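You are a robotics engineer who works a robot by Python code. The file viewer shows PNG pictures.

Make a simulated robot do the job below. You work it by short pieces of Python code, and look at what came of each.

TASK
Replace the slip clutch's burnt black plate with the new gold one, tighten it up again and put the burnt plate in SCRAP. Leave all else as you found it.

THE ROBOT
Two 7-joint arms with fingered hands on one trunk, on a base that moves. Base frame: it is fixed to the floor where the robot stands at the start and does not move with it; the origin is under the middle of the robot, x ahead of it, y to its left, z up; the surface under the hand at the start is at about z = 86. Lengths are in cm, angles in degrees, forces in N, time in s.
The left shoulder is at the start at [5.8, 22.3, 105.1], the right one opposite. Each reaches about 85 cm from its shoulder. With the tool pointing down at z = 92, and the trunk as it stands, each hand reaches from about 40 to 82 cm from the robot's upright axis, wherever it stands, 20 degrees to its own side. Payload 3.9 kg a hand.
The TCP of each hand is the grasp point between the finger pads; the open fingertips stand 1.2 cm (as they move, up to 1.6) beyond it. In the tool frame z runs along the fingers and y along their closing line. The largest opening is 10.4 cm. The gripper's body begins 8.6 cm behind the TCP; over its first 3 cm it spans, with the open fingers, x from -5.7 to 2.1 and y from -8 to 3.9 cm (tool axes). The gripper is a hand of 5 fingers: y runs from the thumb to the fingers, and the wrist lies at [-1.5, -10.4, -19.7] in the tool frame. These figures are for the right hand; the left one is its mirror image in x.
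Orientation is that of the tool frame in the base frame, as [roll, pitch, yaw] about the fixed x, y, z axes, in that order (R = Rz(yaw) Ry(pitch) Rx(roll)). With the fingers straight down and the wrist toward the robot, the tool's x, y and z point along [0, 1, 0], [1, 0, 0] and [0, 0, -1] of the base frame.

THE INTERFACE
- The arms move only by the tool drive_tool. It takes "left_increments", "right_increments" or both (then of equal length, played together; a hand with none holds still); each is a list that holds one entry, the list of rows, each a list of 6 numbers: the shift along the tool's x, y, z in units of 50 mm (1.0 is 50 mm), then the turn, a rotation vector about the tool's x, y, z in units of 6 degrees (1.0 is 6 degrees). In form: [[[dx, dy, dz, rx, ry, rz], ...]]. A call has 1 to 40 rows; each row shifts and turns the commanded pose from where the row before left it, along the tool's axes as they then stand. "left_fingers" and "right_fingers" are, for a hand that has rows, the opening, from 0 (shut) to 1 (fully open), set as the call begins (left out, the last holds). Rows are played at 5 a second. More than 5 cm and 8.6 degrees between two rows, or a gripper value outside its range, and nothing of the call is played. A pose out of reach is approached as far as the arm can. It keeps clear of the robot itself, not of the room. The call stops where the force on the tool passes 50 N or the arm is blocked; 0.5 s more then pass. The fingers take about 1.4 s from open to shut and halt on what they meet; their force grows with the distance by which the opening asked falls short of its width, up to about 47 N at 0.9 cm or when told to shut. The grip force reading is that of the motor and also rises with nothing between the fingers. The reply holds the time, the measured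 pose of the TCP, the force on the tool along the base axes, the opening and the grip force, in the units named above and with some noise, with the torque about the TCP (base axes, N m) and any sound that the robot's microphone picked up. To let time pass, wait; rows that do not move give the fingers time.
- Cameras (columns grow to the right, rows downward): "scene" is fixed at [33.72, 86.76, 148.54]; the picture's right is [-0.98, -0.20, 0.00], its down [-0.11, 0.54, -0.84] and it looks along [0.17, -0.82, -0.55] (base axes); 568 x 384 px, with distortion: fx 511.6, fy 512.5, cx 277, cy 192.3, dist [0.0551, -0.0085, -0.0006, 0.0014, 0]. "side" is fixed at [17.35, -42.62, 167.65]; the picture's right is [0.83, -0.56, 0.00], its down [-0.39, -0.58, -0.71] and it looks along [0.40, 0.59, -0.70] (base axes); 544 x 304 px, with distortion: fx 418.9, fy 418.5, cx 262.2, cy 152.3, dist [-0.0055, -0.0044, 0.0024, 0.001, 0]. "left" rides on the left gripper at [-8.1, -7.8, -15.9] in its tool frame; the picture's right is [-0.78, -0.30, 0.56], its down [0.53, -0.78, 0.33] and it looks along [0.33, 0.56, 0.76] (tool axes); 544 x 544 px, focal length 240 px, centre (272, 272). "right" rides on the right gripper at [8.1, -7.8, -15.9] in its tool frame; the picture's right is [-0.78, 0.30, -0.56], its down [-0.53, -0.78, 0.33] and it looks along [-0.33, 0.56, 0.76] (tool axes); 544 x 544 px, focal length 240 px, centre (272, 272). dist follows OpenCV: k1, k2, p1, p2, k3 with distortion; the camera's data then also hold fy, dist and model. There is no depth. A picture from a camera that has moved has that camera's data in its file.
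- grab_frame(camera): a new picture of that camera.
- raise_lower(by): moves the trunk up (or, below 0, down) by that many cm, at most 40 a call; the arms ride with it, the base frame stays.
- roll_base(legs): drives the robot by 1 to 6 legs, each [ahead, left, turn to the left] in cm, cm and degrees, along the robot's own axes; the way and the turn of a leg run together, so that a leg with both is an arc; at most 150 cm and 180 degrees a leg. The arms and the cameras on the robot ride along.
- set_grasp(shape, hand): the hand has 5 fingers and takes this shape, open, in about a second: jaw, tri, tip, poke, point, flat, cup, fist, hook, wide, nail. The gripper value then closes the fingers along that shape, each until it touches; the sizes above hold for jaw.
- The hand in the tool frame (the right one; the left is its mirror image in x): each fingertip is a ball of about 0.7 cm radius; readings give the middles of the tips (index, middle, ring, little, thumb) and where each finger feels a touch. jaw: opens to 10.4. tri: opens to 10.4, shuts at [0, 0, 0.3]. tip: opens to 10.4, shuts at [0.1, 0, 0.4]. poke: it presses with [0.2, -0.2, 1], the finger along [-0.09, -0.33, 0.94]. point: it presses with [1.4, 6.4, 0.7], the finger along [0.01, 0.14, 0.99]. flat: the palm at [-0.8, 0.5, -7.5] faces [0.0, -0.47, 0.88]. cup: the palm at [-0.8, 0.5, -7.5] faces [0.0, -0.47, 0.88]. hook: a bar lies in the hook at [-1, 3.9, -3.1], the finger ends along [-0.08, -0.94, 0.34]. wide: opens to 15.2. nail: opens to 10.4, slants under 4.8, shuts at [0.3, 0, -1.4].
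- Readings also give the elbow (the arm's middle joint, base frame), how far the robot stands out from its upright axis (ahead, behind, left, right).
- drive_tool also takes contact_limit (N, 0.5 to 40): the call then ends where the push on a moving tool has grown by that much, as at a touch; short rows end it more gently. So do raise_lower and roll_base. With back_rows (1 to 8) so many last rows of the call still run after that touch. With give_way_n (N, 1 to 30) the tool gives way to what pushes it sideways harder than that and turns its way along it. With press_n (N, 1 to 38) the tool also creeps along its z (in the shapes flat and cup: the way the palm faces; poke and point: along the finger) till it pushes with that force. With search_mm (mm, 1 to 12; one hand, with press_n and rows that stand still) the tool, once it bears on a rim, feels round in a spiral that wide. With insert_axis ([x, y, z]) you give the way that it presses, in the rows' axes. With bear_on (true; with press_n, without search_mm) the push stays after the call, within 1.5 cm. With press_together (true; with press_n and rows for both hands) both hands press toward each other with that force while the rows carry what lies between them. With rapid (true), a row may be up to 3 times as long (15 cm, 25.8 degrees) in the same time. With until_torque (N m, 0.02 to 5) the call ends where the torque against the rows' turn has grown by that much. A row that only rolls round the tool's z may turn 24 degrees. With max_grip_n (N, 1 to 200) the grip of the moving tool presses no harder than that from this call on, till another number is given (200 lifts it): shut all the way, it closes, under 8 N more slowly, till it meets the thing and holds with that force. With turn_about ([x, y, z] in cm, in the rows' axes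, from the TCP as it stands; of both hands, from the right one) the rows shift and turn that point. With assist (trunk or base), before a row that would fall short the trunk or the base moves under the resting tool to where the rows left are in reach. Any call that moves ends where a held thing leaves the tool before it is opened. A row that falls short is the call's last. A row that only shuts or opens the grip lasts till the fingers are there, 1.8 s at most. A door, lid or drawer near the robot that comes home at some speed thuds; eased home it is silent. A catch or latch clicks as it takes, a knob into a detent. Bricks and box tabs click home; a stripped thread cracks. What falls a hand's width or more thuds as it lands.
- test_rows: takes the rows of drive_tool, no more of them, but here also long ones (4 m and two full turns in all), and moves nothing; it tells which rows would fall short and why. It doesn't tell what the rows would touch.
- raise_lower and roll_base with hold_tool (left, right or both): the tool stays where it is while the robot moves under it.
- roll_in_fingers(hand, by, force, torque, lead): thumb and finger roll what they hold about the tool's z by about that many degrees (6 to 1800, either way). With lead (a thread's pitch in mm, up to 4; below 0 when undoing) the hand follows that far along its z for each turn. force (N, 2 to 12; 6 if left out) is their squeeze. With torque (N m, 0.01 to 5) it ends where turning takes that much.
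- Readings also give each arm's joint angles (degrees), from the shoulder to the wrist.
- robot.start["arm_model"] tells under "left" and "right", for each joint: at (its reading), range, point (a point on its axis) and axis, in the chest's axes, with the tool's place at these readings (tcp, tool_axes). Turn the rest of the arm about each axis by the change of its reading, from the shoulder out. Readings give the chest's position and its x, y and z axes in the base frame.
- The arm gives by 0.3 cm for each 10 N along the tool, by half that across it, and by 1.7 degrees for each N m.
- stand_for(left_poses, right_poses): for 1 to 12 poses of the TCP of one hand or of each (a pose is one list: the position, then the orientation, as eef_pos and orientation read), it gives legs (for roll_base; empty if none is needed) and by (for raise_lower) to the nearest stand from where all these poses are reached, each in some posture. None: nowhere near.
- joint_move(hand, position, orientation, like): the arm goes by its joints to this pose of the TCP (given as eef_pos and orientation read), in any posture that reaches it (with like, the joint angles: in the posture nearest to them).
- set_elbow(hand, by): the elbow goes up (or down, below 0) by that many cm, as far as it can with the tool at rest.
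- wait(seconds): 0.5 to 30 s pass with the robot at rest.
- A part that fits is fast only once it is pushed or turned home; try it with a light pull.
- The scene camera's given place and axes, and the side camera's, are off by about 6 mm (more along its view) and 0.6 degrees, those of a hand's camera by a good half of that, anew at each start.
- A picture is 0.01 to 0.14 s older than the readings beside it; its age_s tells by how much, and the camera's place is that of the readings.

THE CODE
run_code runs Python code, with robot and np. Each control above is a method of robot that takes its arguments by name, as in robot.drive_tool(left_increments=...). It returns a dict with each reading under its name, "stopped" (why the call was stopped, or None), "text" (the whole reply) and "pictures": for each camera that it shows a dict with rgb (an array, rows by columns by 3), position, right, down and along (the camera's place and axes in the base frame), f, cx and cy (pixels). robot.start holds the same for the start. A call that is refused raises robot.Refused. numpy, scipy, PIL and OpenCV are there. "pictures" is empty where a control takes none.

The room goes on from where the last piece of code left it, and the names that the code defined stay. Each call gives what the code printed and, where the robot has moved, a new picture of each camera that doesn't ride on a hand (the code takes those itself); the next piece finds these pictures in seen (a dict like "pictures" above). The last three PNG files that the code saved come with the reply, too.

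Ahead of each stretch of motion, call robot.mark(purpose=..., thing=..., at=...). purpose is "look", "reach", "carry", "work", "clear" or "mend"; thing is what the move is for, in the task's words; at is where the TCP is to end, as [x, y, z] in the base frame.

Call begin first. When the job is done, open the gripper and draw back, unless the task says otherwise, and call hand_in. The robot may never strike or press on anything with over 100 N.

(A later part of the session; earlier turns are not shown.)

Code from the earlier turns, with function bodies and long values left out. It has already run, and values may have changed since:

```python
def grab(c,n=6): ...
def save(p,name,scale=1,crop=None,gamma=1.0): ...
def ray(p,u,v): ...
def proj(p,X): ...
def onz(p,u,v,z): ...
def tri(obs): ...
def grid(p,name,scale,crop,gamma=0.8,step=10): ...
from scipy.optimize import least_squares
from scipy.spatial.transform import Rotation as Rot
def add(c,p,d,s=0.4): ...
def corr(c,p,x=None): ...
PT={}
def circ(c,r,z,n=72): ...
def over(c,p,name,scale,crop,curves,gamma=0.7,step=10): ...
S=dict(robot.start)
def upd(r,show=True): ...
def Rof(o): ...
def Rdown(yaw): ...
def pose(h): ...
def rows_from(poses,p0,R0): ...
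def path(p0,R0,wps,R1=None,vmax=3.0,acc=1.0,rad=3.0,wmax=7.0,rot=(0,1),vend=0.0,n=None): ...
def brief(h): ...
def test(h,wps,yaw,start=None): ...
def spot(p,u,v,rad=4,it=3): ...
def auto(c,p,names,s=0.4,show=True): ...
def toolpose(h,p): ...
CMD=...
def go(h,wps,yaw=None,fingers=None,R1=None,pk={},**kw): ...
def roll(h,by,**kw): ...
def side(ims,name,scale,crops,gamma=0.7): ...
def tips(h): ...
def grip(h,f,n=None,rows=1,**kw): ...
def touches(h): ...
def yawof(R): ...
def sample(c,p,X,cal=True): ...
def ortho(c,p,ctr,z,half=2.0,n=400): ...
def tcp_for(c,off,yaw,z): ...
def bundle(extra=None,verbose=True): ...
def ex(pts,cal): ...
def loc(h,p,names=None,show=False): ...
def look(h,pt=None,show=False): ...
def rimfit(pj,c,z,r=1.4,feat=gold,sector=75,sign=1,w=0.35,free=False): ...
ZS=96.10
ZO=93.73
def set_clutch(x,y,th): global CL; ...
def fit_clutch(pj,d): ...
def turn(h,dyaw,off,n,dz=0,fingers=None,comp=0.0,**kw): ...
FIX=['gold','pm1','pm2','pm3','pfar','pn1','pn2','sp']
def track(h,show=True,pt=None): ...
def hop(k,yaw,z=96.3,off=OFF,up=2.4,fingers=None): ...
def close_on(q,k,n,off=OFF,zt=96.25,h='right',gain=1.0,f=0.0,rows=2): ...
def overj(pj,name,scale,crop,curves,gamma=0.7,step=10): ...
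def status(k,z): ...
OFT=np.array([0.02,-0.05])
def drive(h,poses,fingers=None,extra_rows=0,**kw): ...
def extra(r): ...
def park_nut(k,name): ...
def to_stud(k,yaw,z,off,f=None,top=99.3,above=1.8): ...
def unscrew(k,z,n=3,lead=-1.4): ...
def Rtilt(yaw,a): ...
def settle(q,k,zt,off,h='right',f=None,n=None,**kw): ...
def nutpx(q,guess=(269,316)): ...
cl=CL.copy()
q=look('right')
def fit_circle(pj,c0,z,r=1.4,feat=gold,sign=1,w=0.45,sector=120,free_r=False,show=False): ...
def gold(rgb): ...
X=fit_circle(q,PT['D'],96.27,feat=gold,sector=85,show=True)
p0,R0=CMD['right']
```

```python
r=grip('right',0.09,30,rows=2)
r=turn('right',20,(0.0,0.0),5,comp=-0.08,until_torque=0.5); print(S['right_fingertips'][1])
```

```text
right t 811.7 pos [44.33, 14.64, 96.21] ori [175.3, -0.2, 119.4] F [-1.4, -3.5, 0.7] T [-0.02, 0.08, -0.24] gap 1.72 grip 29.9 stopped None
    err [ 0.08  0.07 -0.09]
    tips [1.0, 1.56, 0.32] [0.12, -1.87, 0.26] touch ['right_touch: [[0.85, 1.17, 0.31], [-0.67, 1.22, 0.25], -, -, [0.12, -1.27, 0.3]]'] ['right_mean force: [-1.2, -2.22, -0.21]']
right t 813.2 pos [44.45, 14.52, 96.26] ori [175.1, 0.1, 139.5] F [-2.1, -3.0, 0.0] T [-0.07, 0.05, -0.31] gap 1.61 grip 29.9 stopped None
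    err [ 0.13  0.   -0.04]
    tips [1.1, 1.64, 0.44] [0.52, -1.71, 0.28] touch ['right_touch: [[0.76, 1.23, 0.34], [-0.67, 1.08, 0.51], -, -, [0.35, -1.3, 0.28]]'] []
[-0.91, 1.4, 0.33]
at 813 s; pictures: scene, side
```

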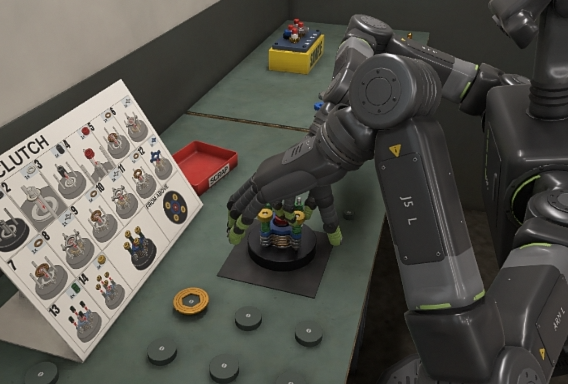

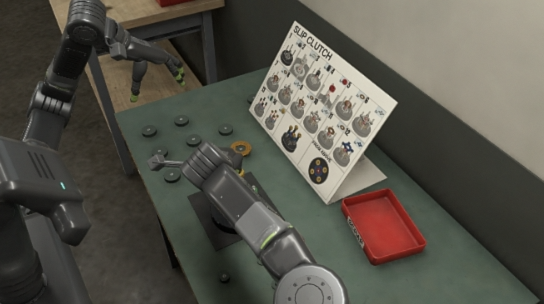

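```python
r=turn('right',18,(0.05,0.0),5,comp=-0.05,until_torque=0.4,fingers=0.055,max_grip_n=38); print(S['right_fingertips'][1])
```

```text
right t 815.0 pos [44.28, 15.09, 96.4] ori [174.9, 0.1, 158.3] F [-0.3, 3.6, 0.1] T [0.0, 0.02, 0.04] gap 0.79 grip 37.1 stopped stopped in row 5 (right hand): the held thing left the tool; the commanded pose is now the measured one
    tips [0.74, 0.78, 0.15] [-0.17, 0.16, -0.21] touch ['right_touch: [-, [-0.72, 0.73, 0.18], -, -, -]'] []
[-0.78, 1.08, 0.37]
at 815 s; pictures: scene, side
```

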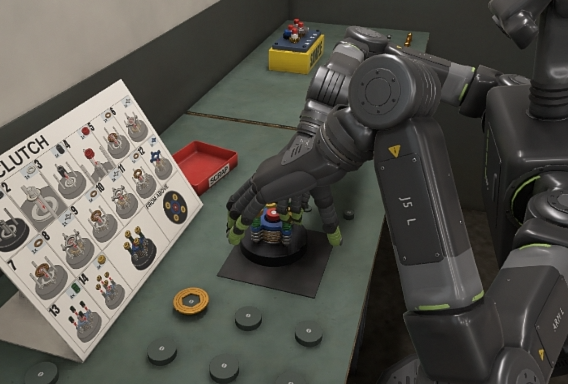

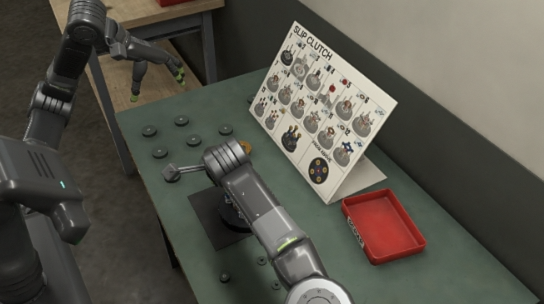

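```python
print(r['text'][-300:])
ps=grab('scene',1); grid(ps,'a.png',8,(210,170,340,300),0.7)
q=look('right',None,True); overj(q,'b.png',4,(150,220,400,470),[])
ql=look('left',None,True); overj(ql,'c.png',6,(380,110,544,300),[])
```

```text
, y, heading: [0.01, 0.04, 0.0]
stands out: [50.5, 42.4, 59.9, 32.1]
chest position: [1.96, 0.27, 105.65]
chest axes: [[0.9857, -0.0006, -0.1687], [0.0002, 1.0, -0.0025], [0.1687, 0.0024, 0.9857]]
stopped in row 5 (right hand): the held thing left the tool; the commanded pose is now the measured one
   loc [ 0.05  0.01 -0.03 -0.03  0.03  0.03] {'pm1': [0.2, 0.0], 'pm2': [0.2, 0.2], 'pm3': [0.4, 0.4], 'pfar': [-0.1, -0.1], 'pn1': [-0.3, -0.1], 'pn2': [-0.1, -0.1]}
    seen tool [44.13 15.   96.23] [1.748e+02 1.000e-01 1.582e+02] marks 6 
   loc [-0.01  0.02 -0.02 -0.    0.01  0.02] {'gold': [-0.0, -0.1], 'pm1': [0.1, -0.0], 'pm2': [-0.1, -0.2], 'pm3': [0.1, -0.0], 'pfar': [0.0, 0.2], 'pn1': [0.1, 0.3], 'pn2': [-0.2, -0.0]}
    seen tool [ 42.14  36.86 110.11] [-179.9   -0.    90. ] marks 7
at 815 s; pictures: a.png, b.png, c.png
```

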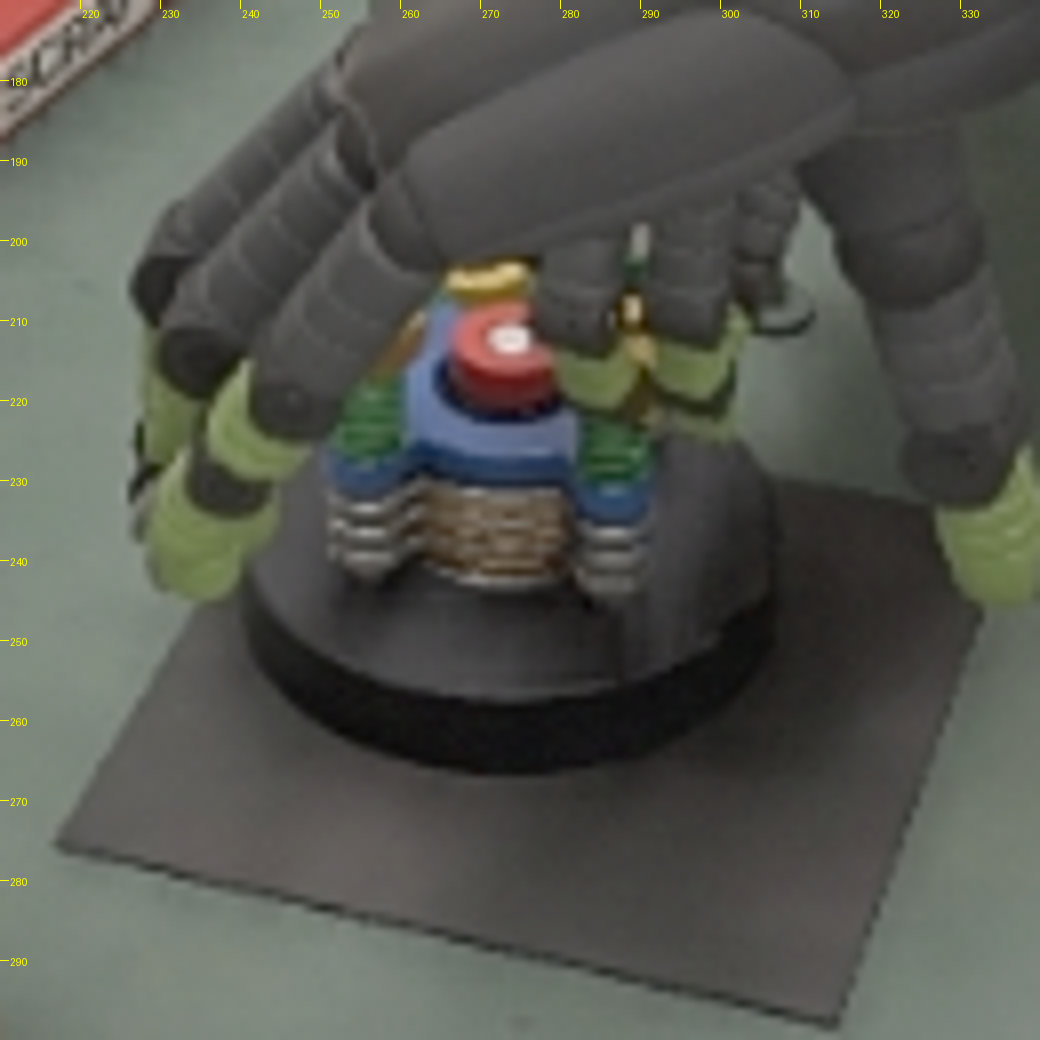

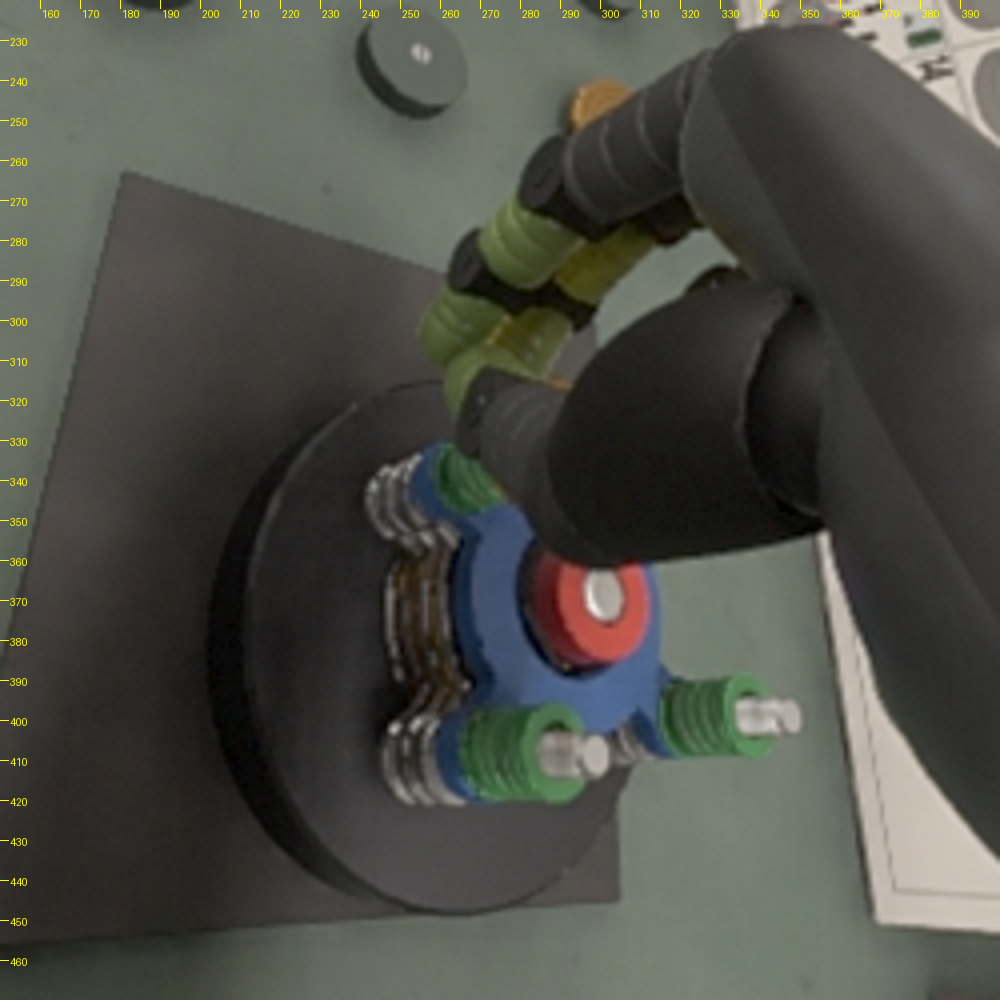

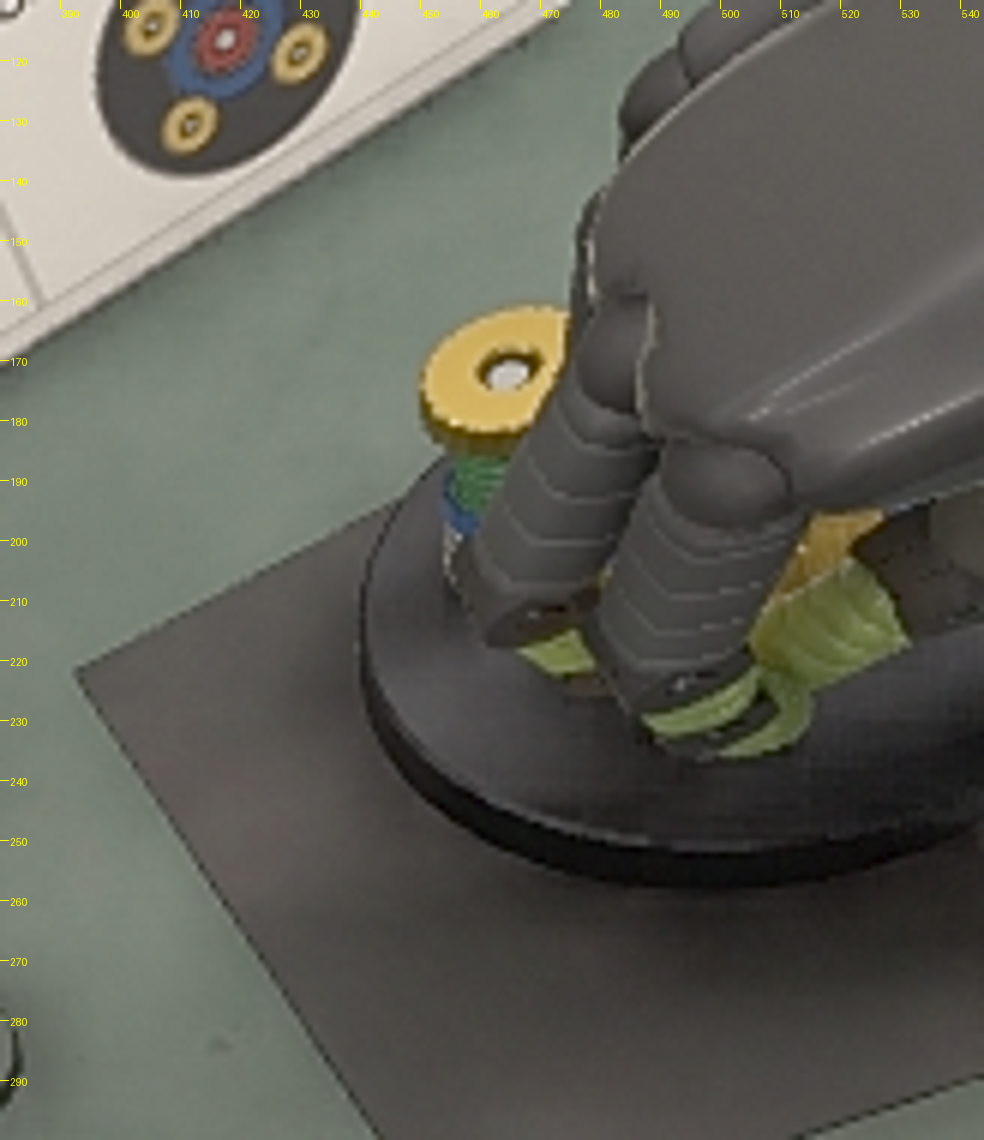

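```python
obs=[(q,'O',300.7,368.7),(q,'C',298.2,408.2),(q,'B',347.3,398.5),(ql,'A',464.8,172.3),(corr('scene',ps),'O',273.6,212.3)]
def model(x):
    R=Rot.from_rotvec(np.radians([x[3],x[4],0])).as_matrix(); d={}
    for k,a in zip('ADCB',(0,90,180,270)): d[k]=np.array([x[0],x[1],86+x[5]])+R@np.array([4*np.cos(np.radians(x[2]+a)),4*np.sin(np.radians(x[2]+a)),ZS-86])
    d['O']=np.array([x[0],x[1],86+x[5]])+R@np.array([0,0,ZO-86]); return d
for free in (0,1):
    f=lambda x: np.r_[np.ravel([proj(p,model(x)[k])[0]-[u,v] for p,k,u,v in obs]),x[3:]*(0.01 if free else 100)]
    s=least_squares(f,[48.5,11,50,0,0,0.]); print(np.round(s.x,2),np.round(s.fun,1))
```

```text
[49.23 11.43 46.94  0.   -0.   -0.  ] [ 0.2 -0.5  1.1 -1.1  0.7  0.5  2.5  1.1 -0.5  0.7  0.  -0.  -0.1]
[49.44 11.65 47.47  1.43 -0.44 -0.14] [ 0.3 -0.6  0.6 -0.5  0.1  0.5  1.8  0.8 -1.3  1.3  0.  -0.  -0. ]
at 815 s; pictures: none, as the robot has not moved
```

```python
set_clutch(49.3,11.5,47.0)
robot.mark(purpose='mend',thing='third thumb nut: lift off and centre on it again',at=[float(PT['D'][0]),float(PT['D'][1]),98.6])
p0,R0=CMD['right']; away=R0@np.array([0.3,0.25,0]); away[2]=0
r=go('right',[p0+away+[0,0,0.5],p0+away+[0,0,2.6],[PT['D'][0],PT['D'][1],98.8]],R1=Rtilt(75,-3),fingers=0.08,pk=dict(vmax=0.5,acc=0.3,rad=1,rot=(0.3,1),wmax=8))
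r=grip('right',0.38,rows=1)
q=look('right',None,True); overj(q,'b.png',5,(170,220,380,430),[(circ(PT[k],1.4,96.28),'red') for k in 'AD']+[(circ(PT[k],0.3,96.1),'red') for k in 'BC']+[(circ(PT['O'],0.5,ZO),'cyan')])
ql=look('left',None,True); overj(ql,'c.png',7,(410,110,544,270),[(circ(PT[k],1.4,96.28),'red') for k in 'AD']+[(circ(PT['O'],6.4,88.4),'cyan')])
```

```text
right t 818.9 pos [46.2, 14.04, 98.72] ori [176.7, 0.1, 74.5] F [-0.7, -0.5, 0.0] T [0.0, 0.04, -0.01] gap 0.74 grip 0.0 stopped None
    err [-0.17 -0.19 -0.08]
right t 819.9 pos [46.24, 14.03, 98.69] ori [176.7, 0.1, 74.6] F [0.4, 0.4, -0.5] T [0.02, -0.02, 0.02] gap 3.73 grip 0.0 stopped None
    err [-0.13 -0.2  -0.11]
    tips [0.95, 2.68, 0.38] [-0.05, -2.66, 0.34] touch [] ['right_mean force: [0.03, -0.11, -0.12]']
   loc [-0.02 -0.   -0.02  0.   -0.01 -0.  ] {'gold': [-0.0, -0.0]}
    seen tool [46.16 14.09 98.6 ] [ 1.768e+02 -1.000e-01  7.460e+01] marks 1 
   loc [-0.01  0.03 -0.01 -0.01  0.    0.01] {'gold': [-0.0, -0.0], 'pm1': [0.1, -0.0], 'pm2': [0.1, -0.3], 'pm3': [0.1, 0.1], 'pfar': [-0.1, 0.1], 'pn1': [-0.1, 0.2], 'pn2': [-0.1, 0.0]}
    seen tool [ 42.1   36.86 110.13] [-1.799e+02 -1.000e-01  9.000e+01] marks 7
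at 820 s; pictures: scene, side, b.png, c.png
```

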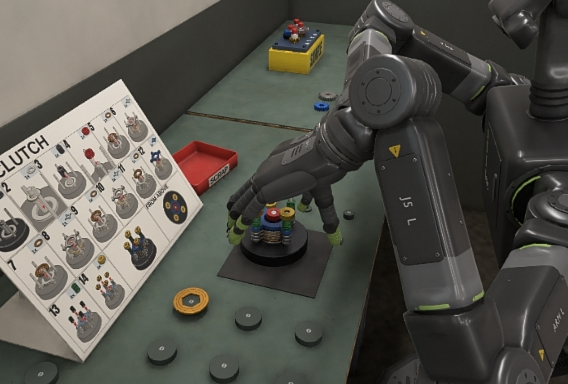

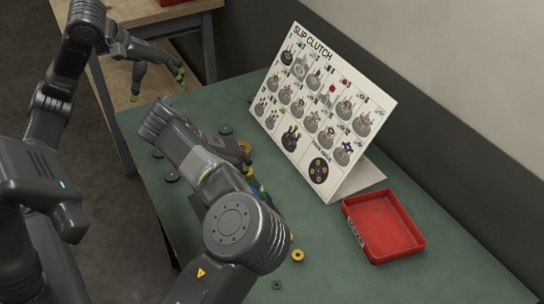

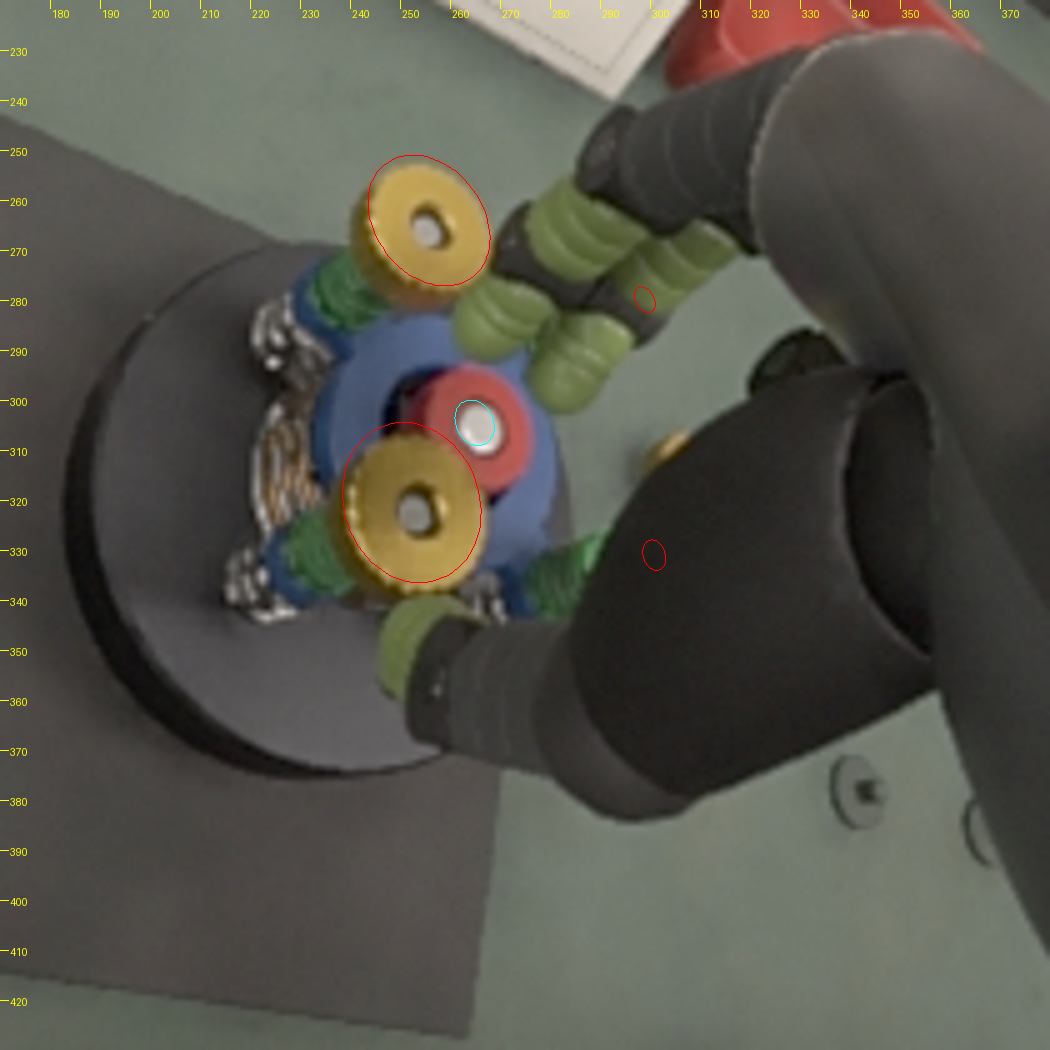

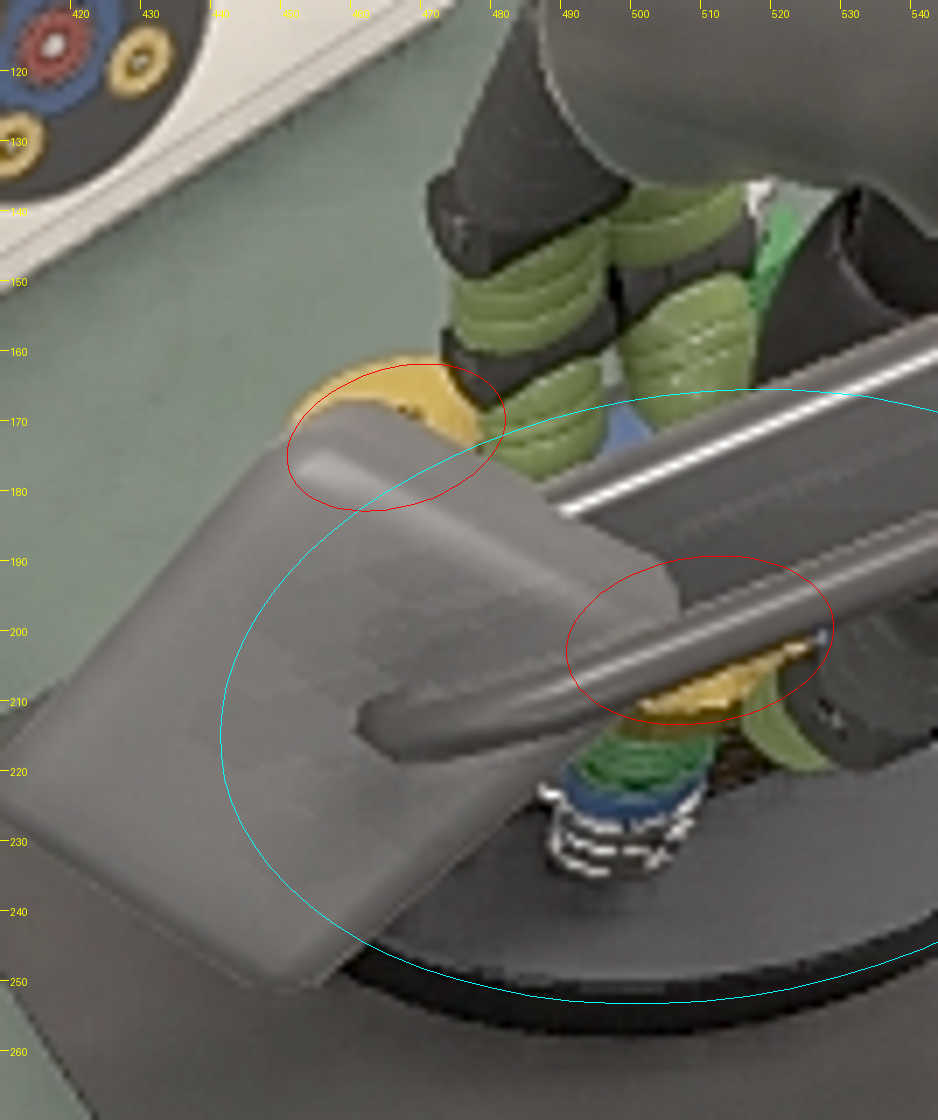

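```python
d={k:spot(q,170+u/5,220+v/5,4.5) for k,(u,v) in dict(A=(428,230),D=(414,514)).items()}
d['O']=spot(q,170+478/5,220+427/5,7.0)
fit_clutch(q,d)
CMD['right']=(CMD['right'][0]+np.array([-0.15,-0.18,-0.1]),Rot.from_euler('z',-0.4,degrees=True).as_matrix()@CMD['right'][1])
robot.mark(purpose='work',thing='third thumb nut: crack it loose',at=[float(PT['D'][0]),float(PT['D'][1]),96.2])
r=settle(q,'D',96.2,(0.2,0.0))
MARKS=['A','D','O']+FIX
q=track('right',pt='D')
X=fit_circle(q,PT['D'],96.27,feat=gold,sector=85,show=True); print(PT['D'],'in tool',np.round(q['tR'].T@(X-[0,0,.4]-q['tp']),2))
overj(q,'c.png',6,(190,240,350,400),[(circ(PT['D'],1.4,96.27),'red')])
```

```text
clutch [49.16 11.4  48.05] res [ 0.3 -0.   0.2  0.1 -0.5 -0.1]
right t 821.6 pos [46.24, 13.89, 96.28] ori [176.7, 0.1, 74.6] F [0.2, 0.8, 0.0] T [-0.01, -0.05, 0.02] gap 3.71 grip 0.0 stopped None
    err [ 0.04  0.05 -0.02]
    clutch [49.16 11.4  48.05] tool [46.15 13.95 96.27] [176.8   0.   74.6] gold sp  maxres 0.1 ('D in tool', [0.13, -0.01, 0.17])
   circle [46.16 14.06] n 19 rms 0.023 dr 0.0
[46.18158307 14.07701405 96.1       ] in tool [ 0.11 -0.04  0.39]
at 822 s; pictures: scene, side, c.png
```

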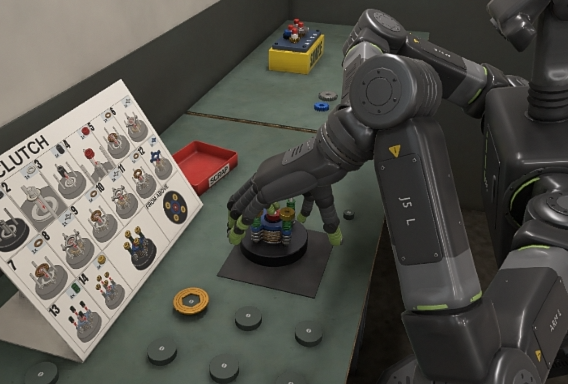

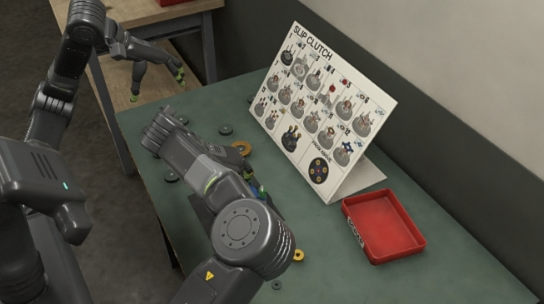

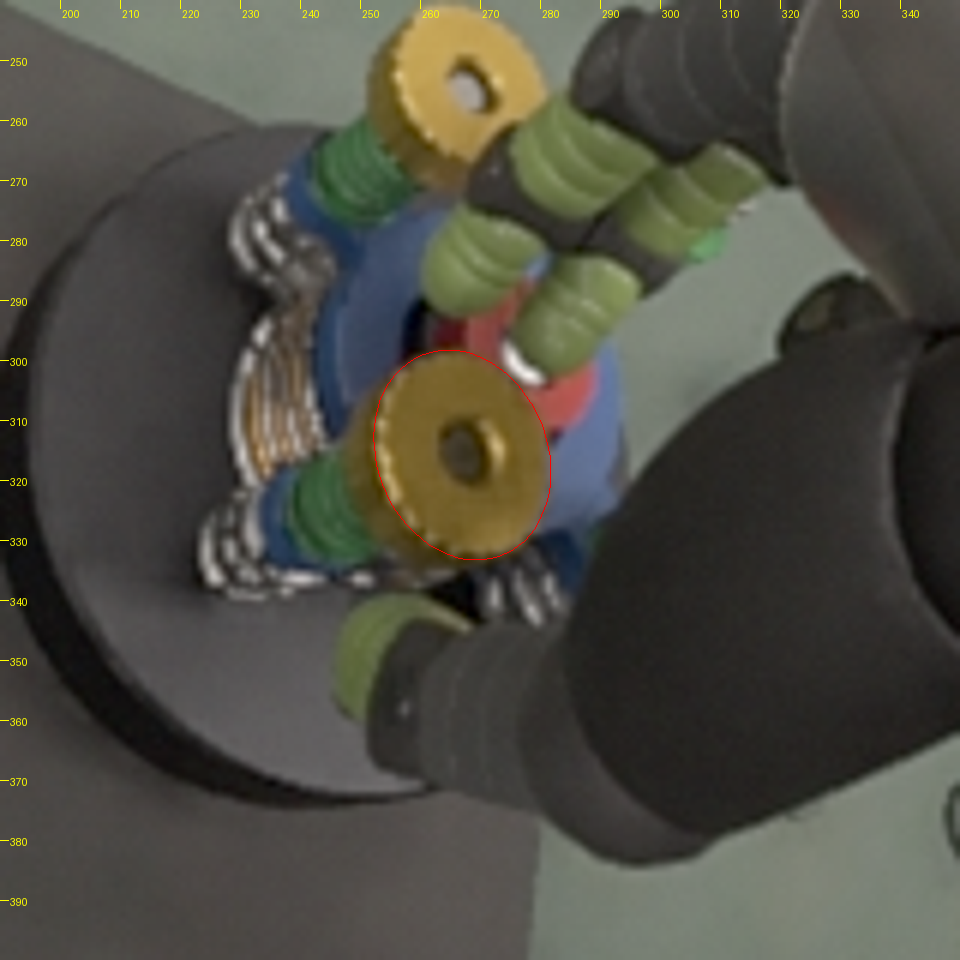

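```python
def nut_in_tool(k,z=96.27):
    q=look('right') if False else None
    p=grab('right',1); pj,tp,tR=loc('right',p,FIX); pj['tp'],pj['tR']=tp,tR
    X=fit_circle(pj,PT[k],z,feat=gold,sector=85); e=tR.T@(X-[0,0,.4]-tp)
    print('    nut at',np.round(X[:2],2),'in tool',np.round(e,2),'middle tip',S['right_fingertips'][1]); return pj,X,e
p0,R0=CMD['right']
r=drive('right',[(p0+R0@np.array([-0.05,0.0,0.05]),R0)],0.08,extra_rows=4,max_grip_n=33); tips('right')
nut_in_tool('D')
r=turn('right',22,(0.15,0.0),5,comp=-0.15,until_torque=0.6)
pj,X,e=nut_in_tool('D')
```

```text
right t 823.4 pos [46.07, 13.89, 96.21] ori [177.0, 0.2, 74.7] F [-5.5, -1.0, 0.3] T [0.0, 0.01, -0.02] gap 1.77 grip 32.5 stopped None
    err [-0.12  0.1  -0.04]
    tips [0.77, 1.8, 0.41] [-0.1, -1.72, 0.19] touch ['right_touch: [[0.69, 1.43, 0.3], [-0.71, 1.1, 0.2], -, -, [-0.06, -1.21, 0.28]]'] ['right_mean force: [-4.98, -1.1, 0.16]']
    nut at [46.31 13.96] in tool [0.16 0.31 0.3 ] middle tip [-0.96, 1.46, 0.3]
right t 824.9 pos [46.18, 13.71, 96.16] ori [177.0, 0.4, 96.2] F [-4.5, -1.5, 0.0] T [-0.01, 0.04, -0.11] gap 1.74 grip 33.4 stopped None
    err [-0.08  0.07 -0.09]
    tips [0.68, 1.81, 0.3] [0.47, -1.68, 0.26] touch ['right_touch: [[0.64, 1.55, 0.3], [-0.74, 1.01, 0.24], -, -, [0.45, -1.24, 0.3]]'] []
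    nut at [46.19 14.02] in tool [0.27 0.15 0.28] middle tip [-0.98, 1.29, 0.17]
at 825 s; pictures: scene, side
```

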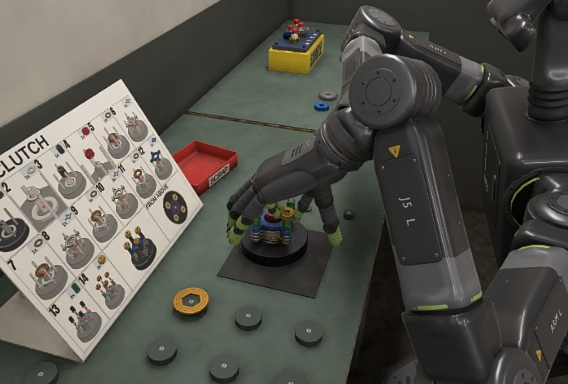

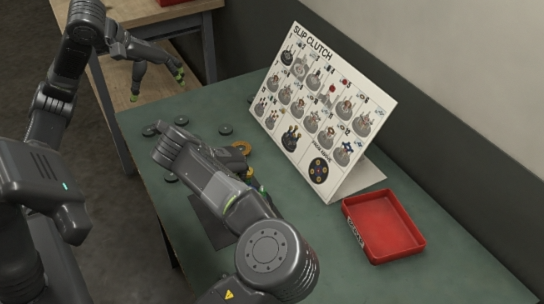

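```python
r=turn('right',12,(0.27,0.1),4,comp=-0.08,until_torque=0.5)
pj,X,e=nut_in_tool('D')
```

```text
right t 826.3 pos [46.82, 13.69, 96.14] ori [176.6, 0.0, 108.4] F [8.7, 6.5, -0.8] T [-0.01, 0.0, -0.04] gap 1.53 grip 33.2 stopped None
    err [ 0.48  0.12 -0.11]
    tips [0.71, 1.17, 0.13] [-1.23, 0.71, -0.79] touch ['right_touch: [[0.59, 0.8, 0.21], -, -, -, -]'] []
    nut at [46.13 14.05] in tool [ 0.48 -0.55  0.13] middle tip [-0.83, 0.98, 0.14]
at 826 s; pictures: scene, side
```

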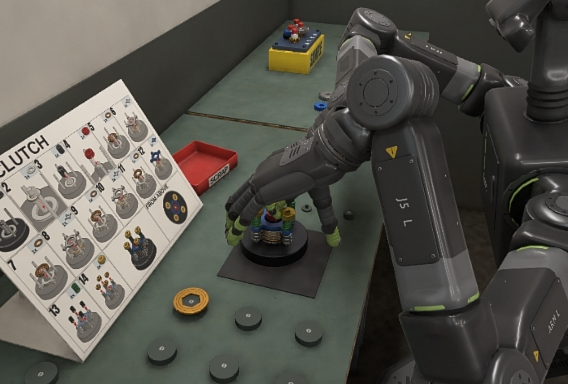

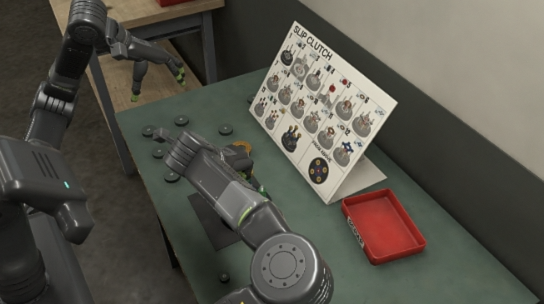

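```python
r=grip('right',0.38,rows=1)
r=go('right',[tcp_for(PT['D'],(0.0,0.0),85,96.25)],R1=Rtilt(85,-3),pk=dict(wmax=8))
pj,X,e=nut_in_tool('D')
p0,R0=CMD['right']
r=drive('right',[(p0+R0@np.array([e[0],e[1],0]),R0)],0.155,extra_rows=4,max_grip_n=15); tips('right')
r=turn('right',34,(0.0,0.0),6,comp=-0.05,until_torque=0.5)
pj,X,e=nut_in_tool('D')
```

```text
right t 828.7 pos [46.63, 13.59, 96.29] ori [176.5, 0.1, 108.1] F [-4.8, -4.7, 4.7] T [0.03, -0.18, -0.17] gap 3.95 grip 0.0 stopped None
    err [0.29 0.02 0.04]
    tips [0.88, 2.68, 0.42] [0.01, -2.78, 0.32] touch ['right_touch: [-, [-0.89, 3.78, 0.15], -, -, -]'] ['right_mean force: [1.51, -0.2, 3.4]']
right t 830.3 pos [46.26, 14.11, 96.22] ori [176.9, 0.1, 85.0] F [-0.4, -0.3, 0.1] T [0.04, 0.0, -0.06] gap 4.12 grip 0.0 stopped None
    err [ 0.08  0.03 -0.03]
    nut at [46.08 13.84] in tool [-0.33 -0.13  0.45] middle tip [-0.97, 3.09, 0.47]
right t 831.7 pos [46.0, 13.93, 96.34] ori [177.0, 0.2, 85.1] F [-2.2, 1.0, 1.3] T [0.01, 0.03, -0.05] gap 2.2 grip 15.2 stopped None
    err [-0.02  0.17  0.1 ]
    tips [0.88, 1.69, 0.34] [0.13, -1.74, 0.27] touch ['right_touch: [[0.73, 1.26, 0.41], [-0.46, 1.33, 0.26], -, -, [0.01, -1.29, 0.31]]'] ['right_mean force: [-2.4, 0.71, 0.25]']
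right t 833.3 pos [45.99, 13.8, 96.24] ori [177.2, 0.0, 118.8] F [-1.9, -0.2, -0.7] T [0.0, 0.05, -0.07] gap 2.2 grip 14.5 stopped None
    err [-0.06  0.08 -0.  ]
    tips [0.81, 1.79, 0.39] [0.17, -1.89, 0.37] touch ['right_touch: [[0.75, 1.3, 0.38], [-0.55, 1.27, 0.31], -, -, [0.09, -1.37, 0.32]]'] []
    nut at [45.96 14.02] in tool [0.2  0.04 0.26] middle tip [-0.94, 1.61, 0.3]
at 833 s; pictures: scene, side
```

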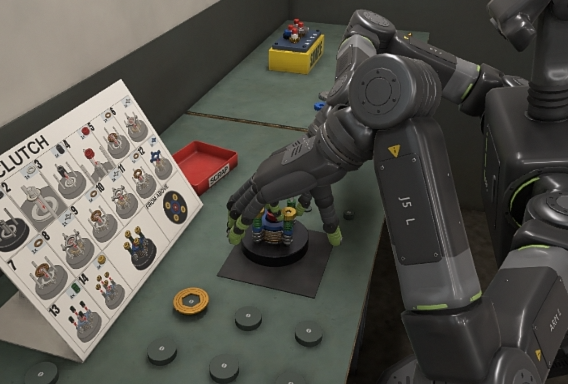

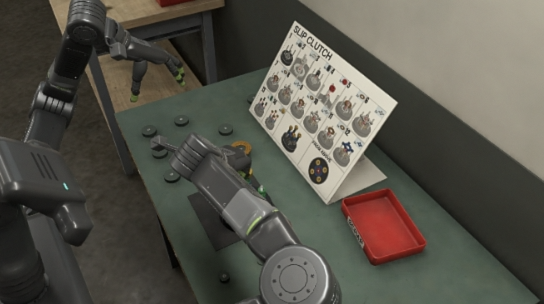

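```python
r=turn('right',32,(0.15,0.0),5,comp=0.05,until_torque=0.5)
pj,X,e=nut_in_tool('D')
```

```text
right t 834.8 pos [45.99, 13.73, 96.33] ori [177.1, 0.0, 151.1] F [0.8, -2.5, 0.9] T [-0.01, 0.04, -0.07] gap 2.25 grip 12.8 stopped None
    err [-0.07 -0.07  0.09]
    tips [0.81, 1.79, 0.39] [-0.08, -1.82, 0.32] touch ['right_touch: [[0.63, 1.4, 0.38], [-0.5, 1.3, 0.23], -, -, [0.12, -1.27, 0.32]]'] []
    nut at [46.04 14.06] in tool [0.14 0.2  0.41] middle tip [-0.94, 1.61, 0.3]
at 835 s; pictures: scene, side
```

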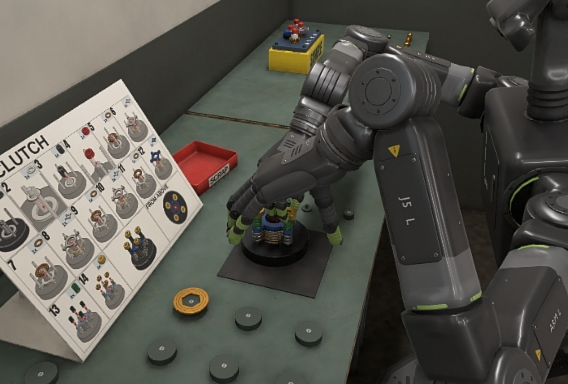

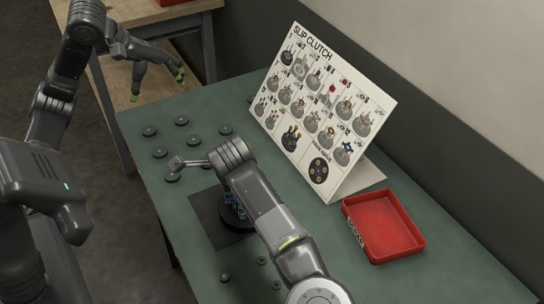

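```python
r=grip('right',0.38,rows=1)
robot.mark(purpose='reach',thing='third thumb nut: fingertip pinch to spin it off',at=[46.05,14.0,96.2])
r=go('right',[[46.08,14.03,98.3]],125,pk=dict(vmax=0.8,acc=0.4,rot=(0.2,1),wmax=8))
r=upd(robot.set_grasp(shape='tip',hand='right')); brief('right')
r=grip('right',0.40,rows=1)
q=track('right',pt='D')
X=fit_circle(q,PT['D'],96.3,feat=gold,sector=85,show=True); print(PT['D'])
r=settle(q,'D',96.18,OFT)
q=track('right',pt='D')
overj(q,'c.png',6,(190,240,350,400),[(circ(PT['D'],1.4,96.3),'red')])
```

```text
right t 836.4 pos [46.02, 13.76, 96.3] ori [177.1, -0.1, 151.1] F [-0.4, -0.4, 0.4] T [0.0, 0.01, 0.0] gap 4.0 grip 0.0 stopped None
    err [-0.04 -0.04  0.06]
    tips [0.84, 2.65, 0.41] [-0.01, -2.74, 0.39] touch [] ['right_mean force: [0.55, -0.6, 0.41]']
right t 837.9 pos [46.21, 13.99, 98.38] ori [-179.9, 0.0, 125.1] F [-0.8, 0.4, -0.2] T [0.02, -0.02, -0.01] gap 4.02 grip 0.1 stopped None
    err [ 0.13 -0.04  0.08]
right t 838.8 pos [46.21, 14.0, 98.38] ori [180.0, 0.1, 125.2] F [0.3, 0.2, -0.5] T [-0.01, 0.01, -0.03] gap 9.46 grip 0.0 stopped None
right t 840.5 pos [46.21, 13.99, 98.37] ori [-179.9, 0.1, 125.2] F [-0.1, -0.2, -1.3] T [0.01, 0.01, -0.02] gap 4.19 grip 0.1 stopped None
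    err [ 0.13 -0.04  0.07]
    tips [0.03, 2.81, 0.41] [0.01, -2.87, 0.32] touch [] ['right_mean force: [-0.23, -0.25, 0.02]']
    clutch [48.92 11.34 48.8 ] tool [46.03 14.08 98.26] [180.    0.2 125.2] A O gold pm1 pm2 pm3 pfar pn1  maxres 0.3 ('D in tool', [-0.01, -0.16, 2.16])
   circle [45.97 13.99] n 13 rms 0.023 dr 0.0
[45.90987486 13.97523676 96.1       ]
right t 841.8 pos [46.07, 13.91, 96.38] ori [180.0, 0.1, 125.2] F [0.6, 0.5, 0.2] T [0.01, -0.03, -0.04] gap 4.15 grip 0.1 stopped None
    err [ 0.06 -0.02  0.16]
    clutch [48.84 11.44 48.8 ] tool [46.07 13.89 96.3 ] [-180.     0.   125.2] O gold pm1 pm2 pm3 pfar pn1  maxres 0.2 ('D in tool', [0.29, -0.08, 0.2])
at 842 s; pictures: scene, side, c.png
```

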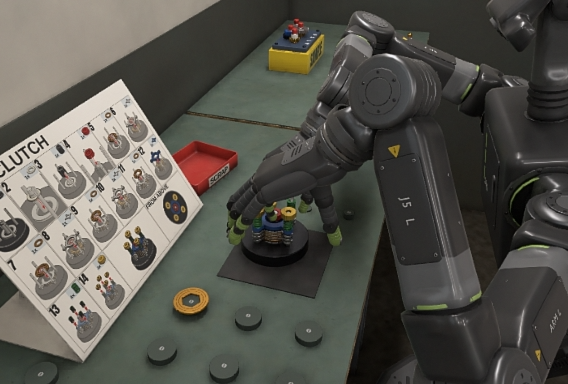

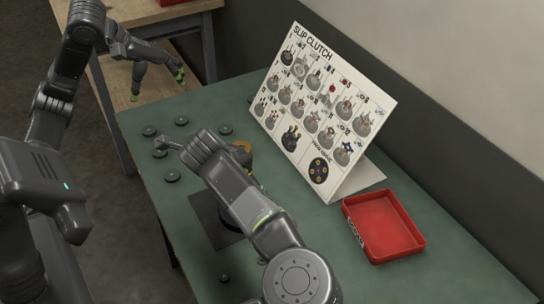

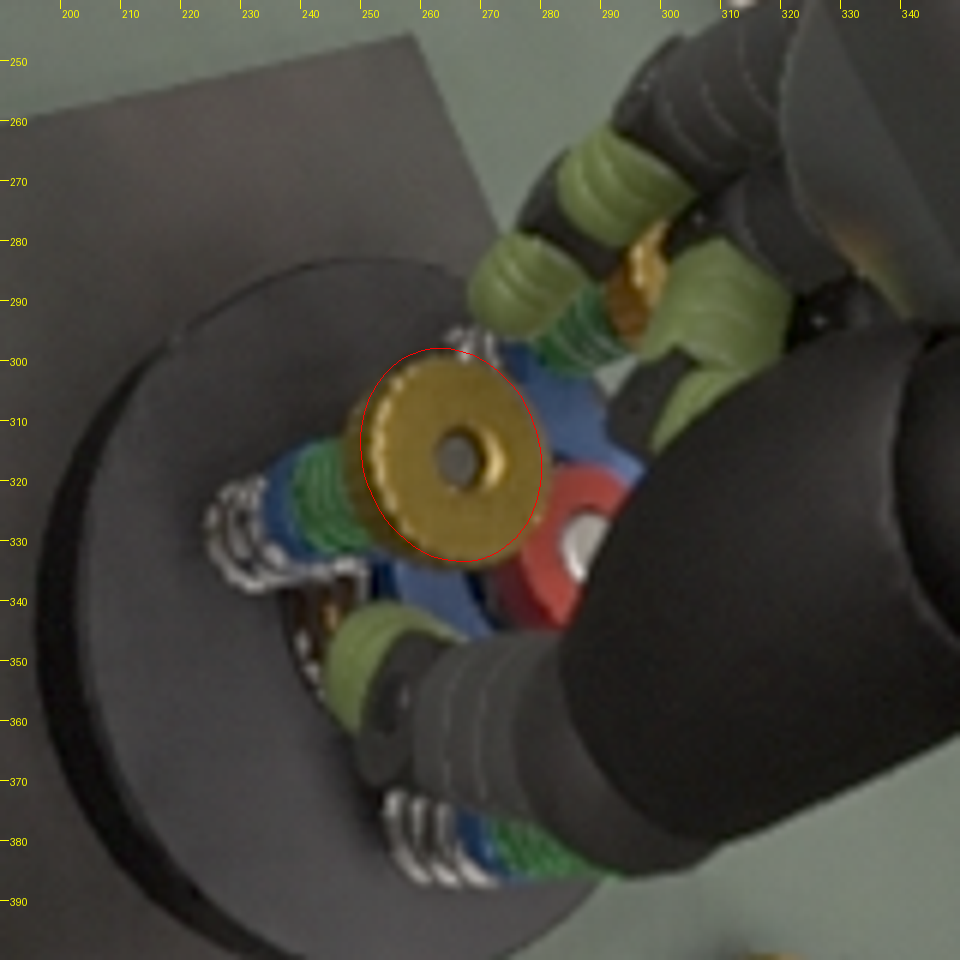

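```python
set_clutch(48.95,11.35,48.6)
p0,R0=CMD['right']
r=go('right',[p0+R0@np.array([0.13,0,0.2])],pk=dict(n=2))
def unscrew(k,z,n=3,lead=-1.4):
    for i in range(n):
        r=roll('right',-1800,lead=lead); z+=0.12
        p=grab('right',1); pj,tp,tR=loc('right',p,FIX); pj['tp'],pj['tR']=tp,tR
        e=tR.T@(PT[k]-tp); a=rimfit(pj,PT[k],z,feat=gold)
        ql,_,_=loc('left',grab('left',1),FIX); b=rimfit(ql,PT[k],z,feat=gold); print('    stud in tool',np.round(e,2),'nut top',a,b)
        if r['stopped'] or S['right_grasp_force']>1.5: break
        if np.hypot(e[0],e[1])>0.45: print('off centre'); break
        if i>=1 and (b[0] or 0)<z-0.2 and (a[0] or 0)<z-0.2: print('not rising'); break
    return pj,ql
robot.mark(purpose='work',thing='third thumb nut: spin it off',at=[float(PT['D'][0]),float(PT['D'][1]),97.0])
q,ql=unscrew('D',96.28,5)
overj(ql,'a.png',8,(430,125,544,255),[])
overj(q,'c.png',7,(200,250,340,400),[])
```

```text
right t 842.7 pos [46.0, 13.91, 95.96] ori [180.0, 0.1, 125.3] F [0.2, 0.5, 0.3] T [-0.02, 0.0, 0.0] gap 4.15 grip 0.1 stopped None
    err [ 0.06 -0.13 -0.06]
right t 908.9 pos [46.02, 13.92, 96.2] ori [-179.1, 0.4, 135.5] F [0.3, -0.2, 0.1] T [0.01, 0.01, 0.0] gap 3.26 grip 0.1 stopped None
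    ['fingers rolled: -370.0', 'strokes: 6']
    tips [0.04, 2.51, 0.37] [-0.01, -2.61, 0.35]
    stud in tool [0.14 0.   0.01] nut top (96.43, 14) (96.298, 8)
right t 973.7 pos [46.03, 13.9, 96.39] ori [-178.7, 0.4, 135.5] F [0.2, -1.0, 0.3] T [-0.01, -0.01, 0.02] gap 2.82 grip 0.1 stopped None
    ['fingers rolled: -360.0', 'strokes: 6']
    tips [0.0, 2.15, 0.44] [0.04, -2.28, 0.3]
    stud in tool [ 0.08 -0.01  0.2 ] nut top (96.597, 13) (96.42, 8)
right t 1038.4 pos [46.03, 13.92, 96.43] ori [-179.0, 0.6, 135.1] F [1.0, -0.2, 0.1] T [0.03, 0.0, 0.0] gap 3.19 grip 0.1 stopped None
    ['fingers rolled: -360.0', 'strokes: 6']
    tips [0.01, 2.32, 0.44] [-0.04, -2.41, 0.3]
    stud in tool [0.02 0.01 0.28] nut top (96.688, 14) (96.491, 9)
right t 1090.8 pos [46.19, 13.97, 96.91] ori [-179.0, 0.6, 135.1] F [-0.9, 0.5, -1.3] T [-0.01, 0.0, 0.01] gap 2.27 grip 9.3 stopped it has come off its thread and is still held
    ['fingers rolled: -300.0', 'strokes: 5']
    tips [-0.06, 1.73, 0.47] [0.02, -1.83, 0.29]
    stud in tool [ 0.08 -0.08  0.75] nut top (96.992, 4) (96.9, 7)
at 1091 s; pictures: scene, side, a.png, c.png
```

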